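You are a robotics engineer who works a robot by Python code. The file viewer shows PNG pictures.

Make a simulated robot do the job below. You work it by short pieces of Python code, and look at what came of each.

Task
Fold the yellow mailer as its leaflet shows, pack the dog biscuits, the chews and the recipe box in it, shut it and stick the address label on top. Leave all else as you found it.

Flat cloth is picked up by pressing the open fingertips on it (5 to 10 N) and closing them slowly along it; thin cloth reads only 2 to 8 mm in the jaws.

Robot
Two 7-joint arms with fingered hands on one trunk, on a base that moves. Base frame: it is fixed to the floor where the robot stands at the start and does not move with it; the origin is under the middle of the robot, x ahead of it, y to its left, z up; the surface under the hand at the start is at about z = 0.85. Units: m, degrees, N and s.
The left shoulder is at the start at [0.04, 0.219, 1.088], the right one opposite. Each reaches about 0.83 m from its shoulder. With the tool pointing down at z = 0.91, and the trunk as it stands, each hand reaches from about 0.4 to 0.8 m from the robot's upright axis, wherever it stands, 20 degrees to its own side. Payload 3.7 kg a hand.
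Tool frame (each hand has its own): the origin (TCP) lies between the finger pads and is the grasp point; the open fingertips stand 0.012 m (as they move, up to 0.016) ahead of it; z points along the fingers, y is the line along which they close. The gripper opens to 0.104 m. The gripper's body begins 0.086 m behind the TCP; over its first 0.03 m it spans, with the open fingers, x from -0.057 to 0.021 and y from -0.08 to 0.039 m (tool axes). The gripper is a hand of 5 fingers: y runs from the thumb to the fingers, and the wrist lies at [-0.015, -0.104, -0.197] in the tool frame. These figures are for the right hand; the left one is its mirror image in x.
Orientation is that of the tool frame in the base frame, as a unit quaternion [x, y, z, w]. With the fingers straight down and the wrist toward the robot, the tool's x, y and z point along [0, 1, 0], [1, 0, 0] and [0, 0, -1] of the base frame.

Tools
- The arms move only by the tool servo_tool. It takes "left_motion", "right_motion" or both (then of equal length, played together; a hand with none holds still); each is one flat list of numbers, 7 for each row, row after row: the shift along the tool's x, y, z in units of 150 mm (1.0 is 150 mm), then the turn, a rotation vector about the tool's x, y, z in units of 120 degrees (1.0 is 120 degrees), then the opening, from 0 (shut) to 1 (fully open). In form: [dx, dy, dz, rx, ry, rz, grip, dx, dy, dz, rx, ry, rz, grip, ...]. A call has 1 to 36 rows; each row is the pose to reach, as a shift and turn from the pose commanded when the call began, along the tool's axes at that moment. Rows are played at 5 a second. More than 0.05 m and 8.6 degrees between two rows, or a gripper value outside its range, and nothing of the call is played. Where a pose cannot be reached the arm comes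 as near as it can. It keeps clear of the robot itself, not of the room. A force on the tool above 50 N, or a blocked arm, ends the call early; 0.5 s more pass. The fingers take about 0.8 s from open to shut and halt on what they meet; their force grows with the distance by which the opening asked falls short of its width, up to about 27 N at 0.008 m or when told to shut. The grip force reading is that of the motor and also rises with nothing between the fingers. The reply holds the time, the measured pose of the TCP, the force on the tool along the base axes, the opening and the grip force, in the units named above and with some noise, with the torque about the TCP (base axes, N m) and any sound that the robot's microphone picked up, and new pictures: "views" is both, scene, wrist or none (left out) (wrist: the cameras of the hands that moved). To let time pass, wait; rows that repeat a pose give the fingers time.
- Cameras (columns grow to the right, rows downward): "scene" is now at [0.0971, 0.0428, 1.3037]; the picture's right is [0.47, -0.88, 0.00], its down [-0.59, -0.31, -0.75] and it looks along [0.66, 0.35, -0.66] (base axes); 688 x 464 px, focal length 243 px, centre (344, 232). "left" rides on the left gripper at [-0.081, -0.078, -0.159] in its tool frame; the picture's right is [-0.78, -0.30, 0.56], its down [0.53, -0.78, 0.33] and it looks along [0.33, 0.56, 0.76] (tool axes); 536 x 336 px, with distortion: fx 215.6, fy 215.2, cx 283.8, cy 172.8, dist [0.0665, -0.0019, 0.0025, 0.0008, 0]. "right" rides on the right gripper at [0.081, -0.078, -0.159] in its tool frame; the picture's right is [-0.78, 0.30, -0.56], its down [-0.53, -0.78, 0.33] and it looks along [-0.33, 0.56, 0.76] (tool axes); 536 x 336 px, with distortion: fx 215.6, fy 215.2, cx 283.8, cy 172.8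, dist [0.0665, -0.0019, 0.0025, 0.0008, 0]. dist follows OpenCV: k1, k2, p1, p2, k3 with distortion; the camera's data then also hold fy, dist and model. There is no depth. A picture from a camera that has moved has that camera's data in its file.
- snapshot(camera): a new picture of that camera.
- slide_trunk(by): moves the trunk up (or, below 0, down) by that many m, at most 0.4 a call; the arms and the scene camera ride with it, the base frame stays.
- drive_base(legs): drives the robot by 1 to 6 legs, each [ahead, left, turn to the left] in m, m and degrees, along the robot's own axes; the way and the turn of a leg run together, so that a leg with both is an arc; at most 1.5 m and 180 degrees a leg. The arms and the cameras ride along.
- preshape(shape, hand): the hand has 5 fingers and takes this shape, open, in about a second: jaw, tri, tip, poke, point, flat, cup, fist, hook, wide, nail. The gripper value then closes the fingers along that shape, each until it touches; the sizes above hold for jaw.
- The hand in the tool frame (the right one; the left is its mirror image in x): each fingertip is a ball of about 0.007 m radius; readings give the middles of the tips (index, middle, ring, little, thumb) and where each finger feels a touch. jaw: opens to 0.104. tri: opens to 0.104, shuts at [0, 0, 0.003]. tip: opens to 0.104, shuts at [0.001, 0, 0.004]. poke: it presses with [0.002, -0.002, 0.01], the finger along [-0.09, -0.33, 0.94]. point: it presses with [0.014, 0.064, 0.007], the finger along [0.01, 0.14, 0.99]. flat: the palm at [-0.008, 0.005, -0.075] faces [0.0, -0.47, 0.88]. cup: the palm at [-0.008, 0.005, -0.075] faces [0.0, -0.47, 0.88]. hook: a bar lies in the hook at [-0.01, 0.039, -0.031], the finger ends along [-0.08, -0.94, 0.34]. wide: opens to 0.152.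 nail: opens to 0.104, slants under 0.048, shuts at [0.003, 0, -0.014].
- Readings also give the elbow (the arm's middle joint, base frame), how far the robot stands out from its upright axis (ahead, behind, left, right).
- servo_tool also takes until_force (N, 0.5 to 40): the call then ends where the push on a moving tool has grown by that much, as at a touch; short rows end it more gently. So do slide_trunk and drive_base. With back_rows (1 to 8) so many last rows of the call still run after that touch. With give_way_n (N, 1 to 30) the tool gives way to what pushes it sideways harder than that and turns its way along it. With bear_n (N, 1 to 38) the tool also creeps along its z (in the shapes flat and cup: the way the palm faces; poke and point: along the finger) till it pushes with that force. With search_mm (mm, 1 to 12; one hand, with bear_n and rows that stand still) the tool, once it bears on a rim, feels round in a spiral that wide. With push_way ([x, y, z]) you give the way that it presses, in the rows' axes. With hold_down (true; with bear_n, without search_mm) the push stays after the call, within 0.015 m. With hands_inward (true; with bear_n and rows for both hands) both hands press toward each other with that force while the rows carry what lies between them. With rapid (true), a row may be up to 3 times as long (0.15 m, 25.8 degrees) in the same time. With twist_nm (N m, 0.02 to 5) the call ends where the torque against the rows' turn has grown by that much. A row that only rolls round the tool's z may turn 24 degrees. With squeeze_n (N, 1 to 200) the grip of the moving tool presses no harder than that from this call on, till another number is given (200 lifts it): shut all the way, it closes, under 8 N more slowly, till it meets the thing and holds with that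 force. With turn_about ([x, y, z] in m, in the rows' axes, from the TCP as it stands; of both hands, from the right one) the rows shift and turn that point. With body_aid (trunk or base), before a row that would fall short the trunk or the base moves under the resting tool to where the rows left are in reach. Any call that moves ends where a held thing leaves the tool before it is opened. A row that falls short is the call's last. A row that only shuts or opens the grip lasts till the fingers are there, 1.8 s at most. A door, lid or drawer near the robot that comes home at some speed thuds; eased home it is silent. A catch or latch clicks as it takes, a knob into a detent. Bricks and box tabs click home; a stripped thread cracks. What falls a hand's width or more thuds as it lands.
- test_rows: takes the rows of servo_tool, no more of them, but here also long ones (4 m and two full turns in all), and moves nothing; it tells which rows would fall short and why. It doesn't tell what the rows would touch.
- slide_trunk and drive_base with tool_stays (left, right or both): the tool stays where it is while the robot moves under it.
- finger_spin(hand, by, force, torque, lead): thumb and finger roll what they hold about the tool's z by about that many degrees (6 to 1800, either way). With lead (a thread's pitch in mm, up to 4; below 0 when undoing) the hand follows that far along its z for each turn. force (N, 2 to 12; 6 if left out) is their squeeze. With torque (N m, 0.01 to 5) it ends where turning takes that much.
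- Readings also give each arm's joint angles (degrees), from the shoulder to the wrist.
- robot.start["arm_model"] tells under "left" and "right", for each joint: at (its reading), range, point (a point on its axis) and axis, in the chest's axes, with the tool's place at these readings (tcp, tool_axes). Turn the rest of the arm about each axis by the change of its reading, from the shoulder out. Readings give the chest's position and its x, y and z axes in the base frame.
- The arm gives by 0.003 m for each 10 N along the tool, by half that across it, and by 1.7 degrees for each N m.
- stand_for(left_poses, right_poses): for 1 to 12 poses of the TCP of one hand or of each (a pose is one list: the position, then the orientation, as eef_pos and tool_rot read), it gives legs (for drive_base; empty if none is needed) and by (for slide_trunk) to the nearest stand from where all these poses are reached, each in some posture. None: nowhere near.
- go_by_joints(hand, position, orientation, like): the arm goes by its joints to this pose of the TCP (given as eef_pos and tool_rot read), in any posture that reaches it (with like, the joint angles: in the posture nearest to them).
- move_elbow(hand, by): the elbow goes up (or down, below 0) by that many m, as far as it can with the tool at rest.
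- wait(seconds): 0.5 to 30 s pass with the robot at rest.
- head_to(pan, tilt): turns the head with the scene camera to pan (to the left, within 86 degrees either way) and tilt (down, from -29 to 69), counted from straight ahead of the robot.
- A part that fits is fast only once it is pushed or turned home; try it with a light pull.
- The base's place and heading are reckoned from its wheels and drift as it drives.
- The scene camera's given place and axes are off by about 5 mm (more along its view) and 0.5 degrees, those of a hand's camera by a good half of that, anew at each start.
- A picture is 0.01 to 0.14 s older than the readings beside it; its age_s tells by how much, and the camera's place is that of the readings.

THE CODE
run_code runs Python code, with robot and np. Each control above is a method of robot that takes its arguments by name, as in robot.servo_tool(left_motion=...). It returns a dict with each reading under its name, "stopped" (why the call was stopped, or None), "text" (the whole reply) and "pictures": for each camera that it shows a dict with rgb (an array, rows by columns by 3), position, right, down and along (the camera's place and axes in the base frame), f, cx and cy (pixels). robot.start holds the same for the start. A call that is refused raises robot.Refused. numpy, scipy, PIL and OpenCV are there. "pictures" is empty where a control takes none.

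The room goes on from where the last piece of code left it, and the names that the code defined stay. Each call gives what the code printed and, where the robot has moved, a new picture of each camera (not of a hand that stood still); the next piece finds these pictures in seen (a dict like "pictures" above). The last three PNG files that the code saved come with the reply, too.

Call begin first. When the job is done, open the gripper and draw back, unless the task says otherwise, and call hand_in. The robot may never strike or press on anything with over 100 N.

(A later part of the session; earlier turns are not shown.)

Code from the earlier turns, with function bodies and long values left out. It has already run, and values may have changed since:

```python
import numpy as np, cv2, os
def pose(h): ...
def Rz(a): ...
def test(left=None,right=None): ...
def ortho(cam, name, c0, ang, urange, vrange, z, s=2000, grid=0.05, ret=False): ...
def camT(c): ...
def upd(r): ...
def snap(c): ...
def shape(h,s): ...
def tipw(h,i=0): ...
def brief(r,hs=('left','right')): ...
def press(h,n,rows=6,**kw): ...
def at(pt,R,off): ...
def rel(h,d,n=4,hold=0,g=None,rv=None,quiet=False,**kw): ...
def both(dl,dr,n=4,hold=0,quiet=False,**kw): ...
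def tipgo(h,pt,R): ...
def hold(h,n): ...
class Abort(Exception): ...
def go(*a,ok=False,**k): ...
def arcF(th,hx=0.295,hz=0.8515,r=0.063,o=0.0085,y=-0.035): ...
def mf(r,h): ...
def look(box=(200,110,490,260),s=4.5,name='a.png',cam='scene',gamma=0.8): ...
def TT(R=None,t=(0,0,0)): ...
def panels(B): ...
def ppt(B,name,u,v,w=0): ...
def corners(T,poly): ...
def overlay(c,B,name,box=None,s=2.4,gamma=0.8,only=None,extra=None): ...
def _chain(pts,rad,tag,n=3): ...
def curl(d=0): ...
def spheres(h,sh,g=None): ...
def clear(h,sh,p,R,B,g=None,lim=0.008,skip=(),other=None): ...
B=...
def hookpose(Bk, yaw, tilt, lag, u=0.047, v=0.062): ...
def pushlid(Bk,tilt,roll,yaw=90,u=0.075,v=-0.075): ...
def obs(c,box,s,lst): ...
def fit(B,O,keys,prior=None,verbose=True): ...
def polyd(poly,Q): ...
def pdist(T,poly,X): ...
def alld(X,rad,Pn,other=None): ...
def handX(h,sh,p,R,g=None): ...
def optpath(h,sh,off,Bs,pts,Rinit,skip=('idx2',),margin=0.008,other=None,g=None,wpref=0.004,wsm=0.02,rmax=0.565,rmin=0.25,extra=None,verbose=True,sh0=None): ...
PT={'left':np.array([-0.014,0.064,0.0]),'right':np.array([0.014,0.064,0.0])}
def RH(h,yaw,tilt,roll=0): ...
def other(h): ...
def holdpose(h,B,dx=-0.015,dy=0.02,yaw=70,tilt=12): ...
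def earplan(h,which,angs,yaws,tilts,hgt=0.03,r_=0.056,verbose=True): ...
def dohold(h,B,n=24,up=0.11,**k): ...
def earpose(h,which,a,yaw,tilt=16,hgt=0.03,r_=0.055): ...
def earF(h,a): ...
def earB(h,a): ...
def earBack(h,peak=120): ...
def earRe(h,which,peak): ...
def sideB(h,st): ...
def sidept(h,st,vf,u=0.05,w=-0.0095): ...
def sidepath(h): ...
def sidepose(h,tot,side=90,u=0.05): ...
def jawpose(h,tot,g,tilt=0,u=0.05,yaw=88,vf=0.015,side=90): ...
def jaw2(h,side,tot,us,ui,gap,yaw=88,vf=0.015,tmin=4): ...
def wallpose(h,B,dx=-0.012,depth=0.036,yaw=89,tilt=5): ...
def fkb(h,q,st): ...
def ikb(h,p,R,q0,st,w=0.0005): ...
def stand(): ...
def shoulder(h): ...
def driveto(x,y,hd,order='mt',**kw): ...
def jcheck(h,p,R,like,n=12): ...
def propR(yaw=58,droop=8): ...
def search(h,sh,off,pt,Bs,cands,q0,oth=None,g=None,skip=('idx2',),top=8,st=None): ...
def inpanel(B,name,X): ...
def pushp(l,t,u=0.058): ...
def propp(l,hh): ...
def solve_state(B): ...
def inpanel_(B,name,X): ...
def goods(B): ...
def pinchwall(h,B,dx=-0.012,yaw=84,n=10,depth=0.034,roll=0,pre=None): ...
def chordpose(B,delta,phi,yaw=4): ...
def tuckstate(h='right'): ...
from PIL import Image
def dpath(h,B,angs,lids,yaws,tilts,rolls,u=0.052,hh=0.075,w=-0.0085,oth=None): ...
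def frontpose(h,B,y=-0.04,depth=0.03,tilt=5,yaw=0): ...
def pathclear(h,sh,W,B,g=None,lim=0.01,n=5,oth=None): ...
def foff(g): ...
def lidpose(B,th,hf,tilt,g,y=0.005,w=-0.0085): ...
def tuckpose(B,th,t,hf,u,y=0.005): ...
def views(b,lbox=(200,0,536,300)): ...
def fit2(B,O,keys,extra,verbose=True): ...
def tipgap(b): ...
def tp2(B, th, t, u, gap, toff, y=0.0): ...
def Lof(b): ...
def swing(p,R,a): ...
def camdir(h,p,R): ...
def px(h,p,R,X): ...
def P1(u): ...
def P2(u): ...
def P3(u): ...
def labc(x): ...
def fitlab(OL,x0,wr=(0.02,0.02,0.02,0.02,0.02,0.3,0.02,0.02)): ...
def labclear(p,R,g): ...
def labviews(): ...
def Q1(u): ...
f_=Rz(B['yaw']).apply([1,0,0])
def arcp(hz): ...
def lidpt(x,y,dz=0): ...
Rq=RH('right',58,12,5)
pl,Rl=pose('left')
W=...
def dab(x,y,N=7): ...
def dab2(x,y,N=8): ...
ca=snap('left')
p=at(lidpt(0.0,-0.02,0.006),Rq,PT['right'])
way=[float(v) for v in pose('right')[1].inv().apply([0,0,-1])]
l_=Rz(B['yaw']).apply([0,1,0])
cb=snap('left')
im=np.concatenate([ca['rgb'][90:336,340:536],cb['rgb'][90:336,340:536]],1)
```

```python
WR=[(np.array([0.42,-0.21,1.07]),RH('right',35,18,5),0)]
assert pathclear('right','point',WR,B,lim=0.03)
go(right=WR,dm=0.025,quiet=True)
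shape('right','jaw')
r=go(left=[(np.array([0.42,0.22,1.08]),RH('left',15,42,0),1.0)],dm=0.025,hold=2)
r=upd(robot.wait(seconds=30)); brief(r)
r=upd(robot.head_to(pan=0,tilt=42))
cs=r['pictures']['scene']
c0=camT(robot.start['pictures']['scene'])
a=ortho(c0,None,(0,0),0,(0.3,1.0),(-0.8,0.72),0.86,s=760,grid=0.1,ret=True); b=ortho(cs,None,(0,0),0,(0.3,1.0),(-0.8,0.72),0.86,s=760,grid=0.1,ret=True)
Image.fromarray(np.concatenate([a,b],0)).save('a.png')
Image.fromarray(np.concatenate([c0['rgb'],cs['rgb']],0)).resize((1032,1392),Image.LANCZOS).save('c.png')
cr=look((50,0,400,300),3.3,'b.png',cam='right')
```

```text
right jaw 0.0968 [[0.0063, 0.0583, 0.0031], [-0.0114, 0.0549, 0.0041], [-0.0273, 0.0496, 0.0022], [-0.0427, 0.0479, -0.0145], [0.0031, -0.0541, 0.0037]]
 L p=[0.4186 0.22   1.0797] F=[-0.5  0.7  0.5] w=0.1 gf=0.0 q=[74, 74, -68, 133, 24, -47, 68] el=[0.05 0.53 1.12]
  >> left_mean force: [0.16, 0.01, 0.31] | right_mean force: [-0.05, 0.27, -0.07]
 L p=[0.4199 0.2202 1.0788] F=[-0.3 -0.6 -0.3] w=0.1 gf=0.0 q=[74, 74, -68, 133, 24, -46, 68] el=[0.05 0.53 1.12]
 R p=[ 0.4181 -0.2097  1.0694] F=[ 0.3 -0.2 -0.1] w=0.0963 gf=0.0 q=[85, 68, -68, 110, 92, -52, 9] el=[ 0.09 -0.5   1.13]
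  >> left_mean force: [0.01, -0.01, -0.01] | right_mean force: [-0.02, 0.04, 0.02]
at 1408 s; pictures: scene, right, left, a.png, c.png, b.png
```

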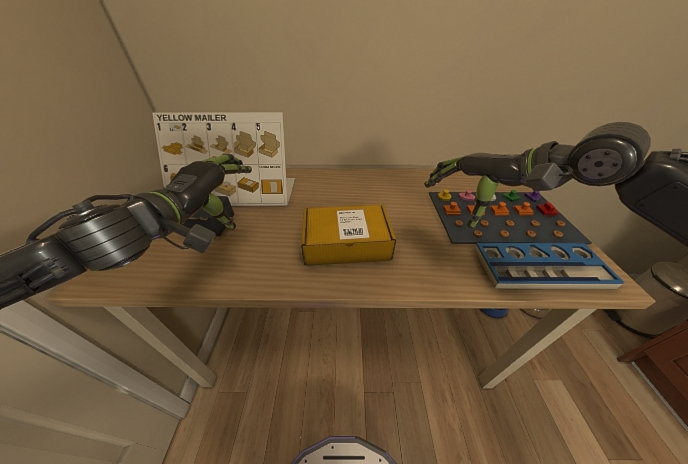

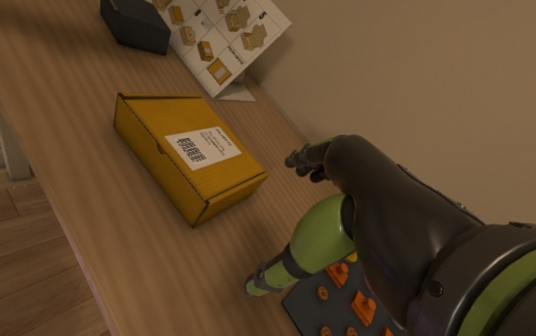

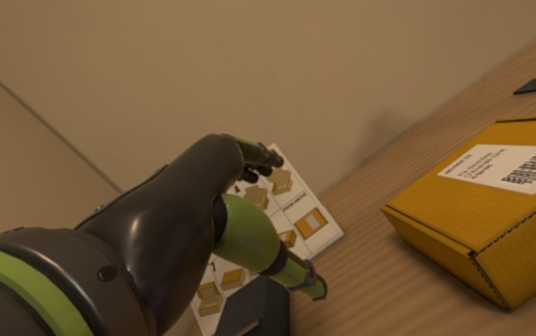

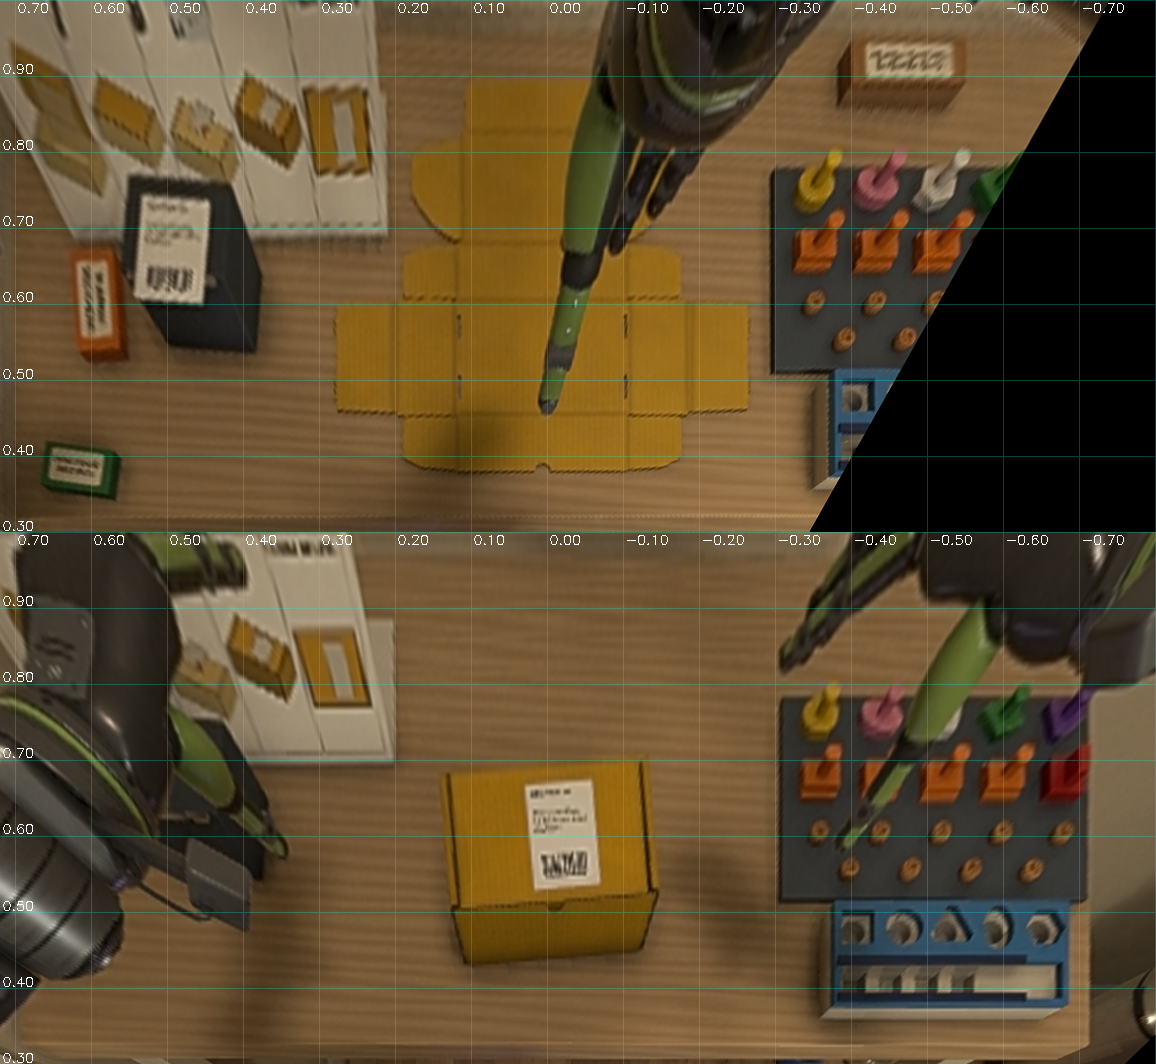

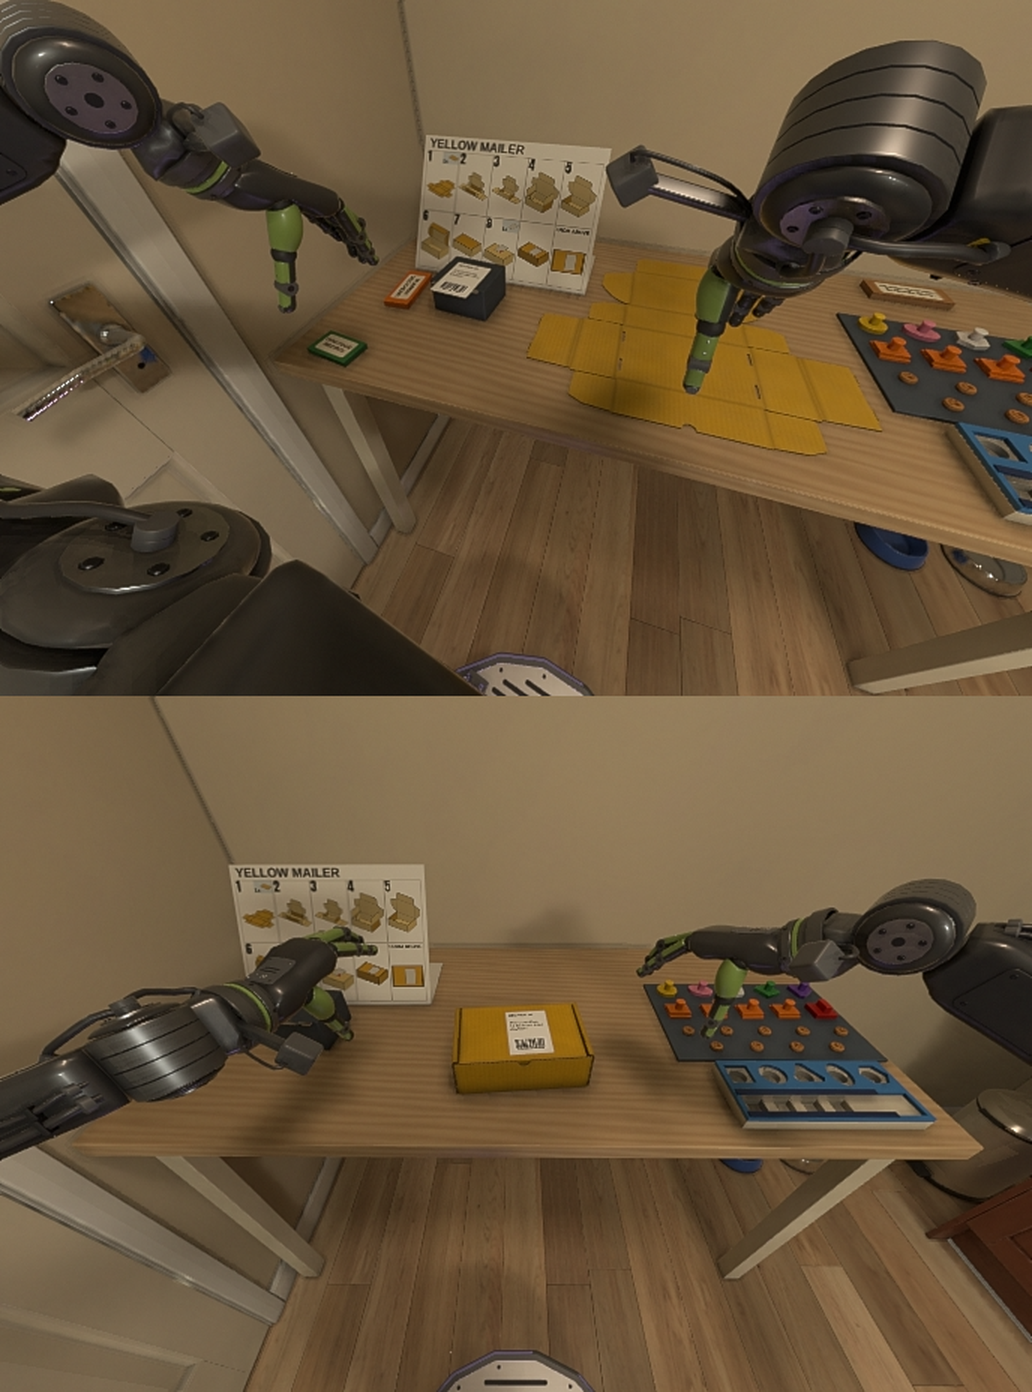

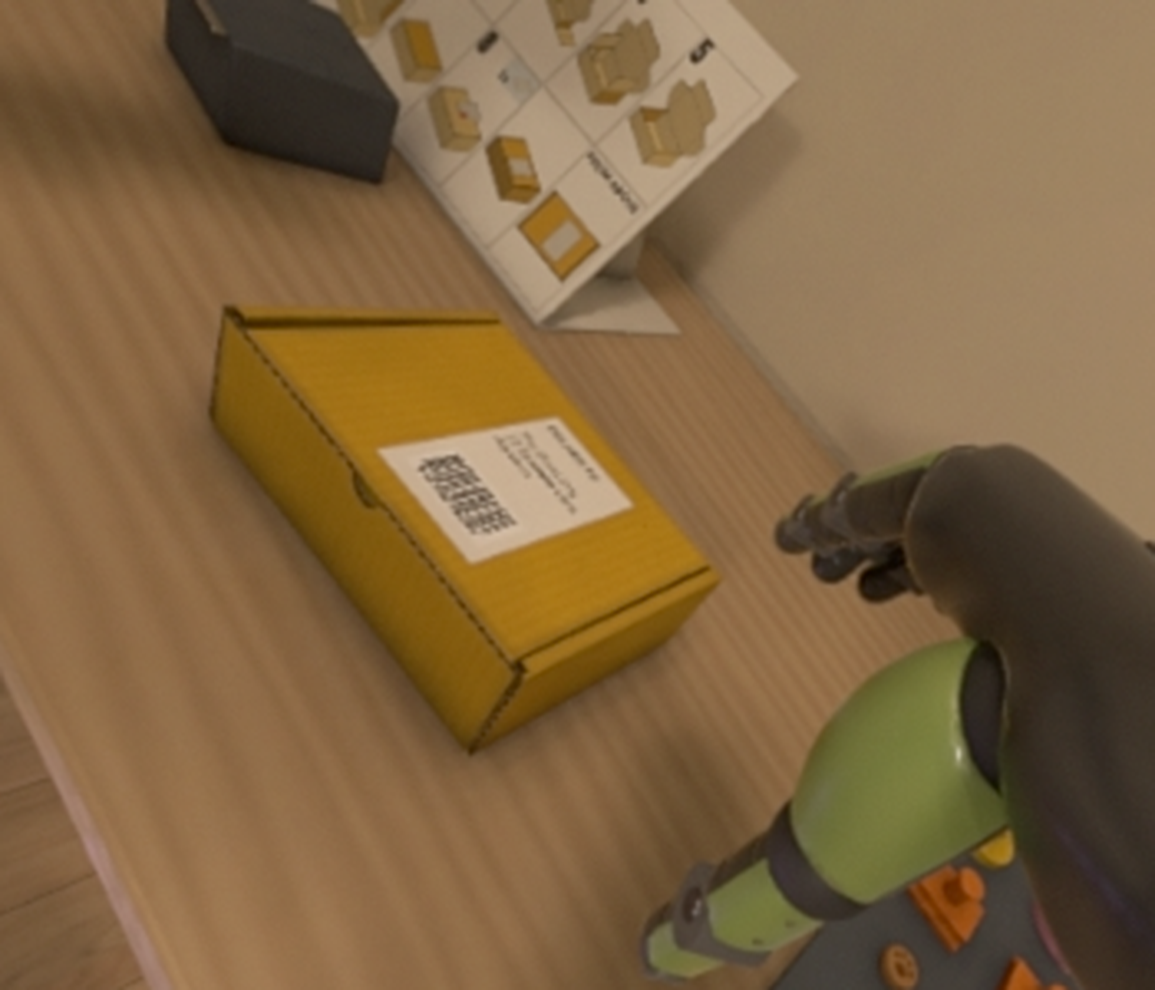

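Request:
hand_in()

```text
Handed in.
```

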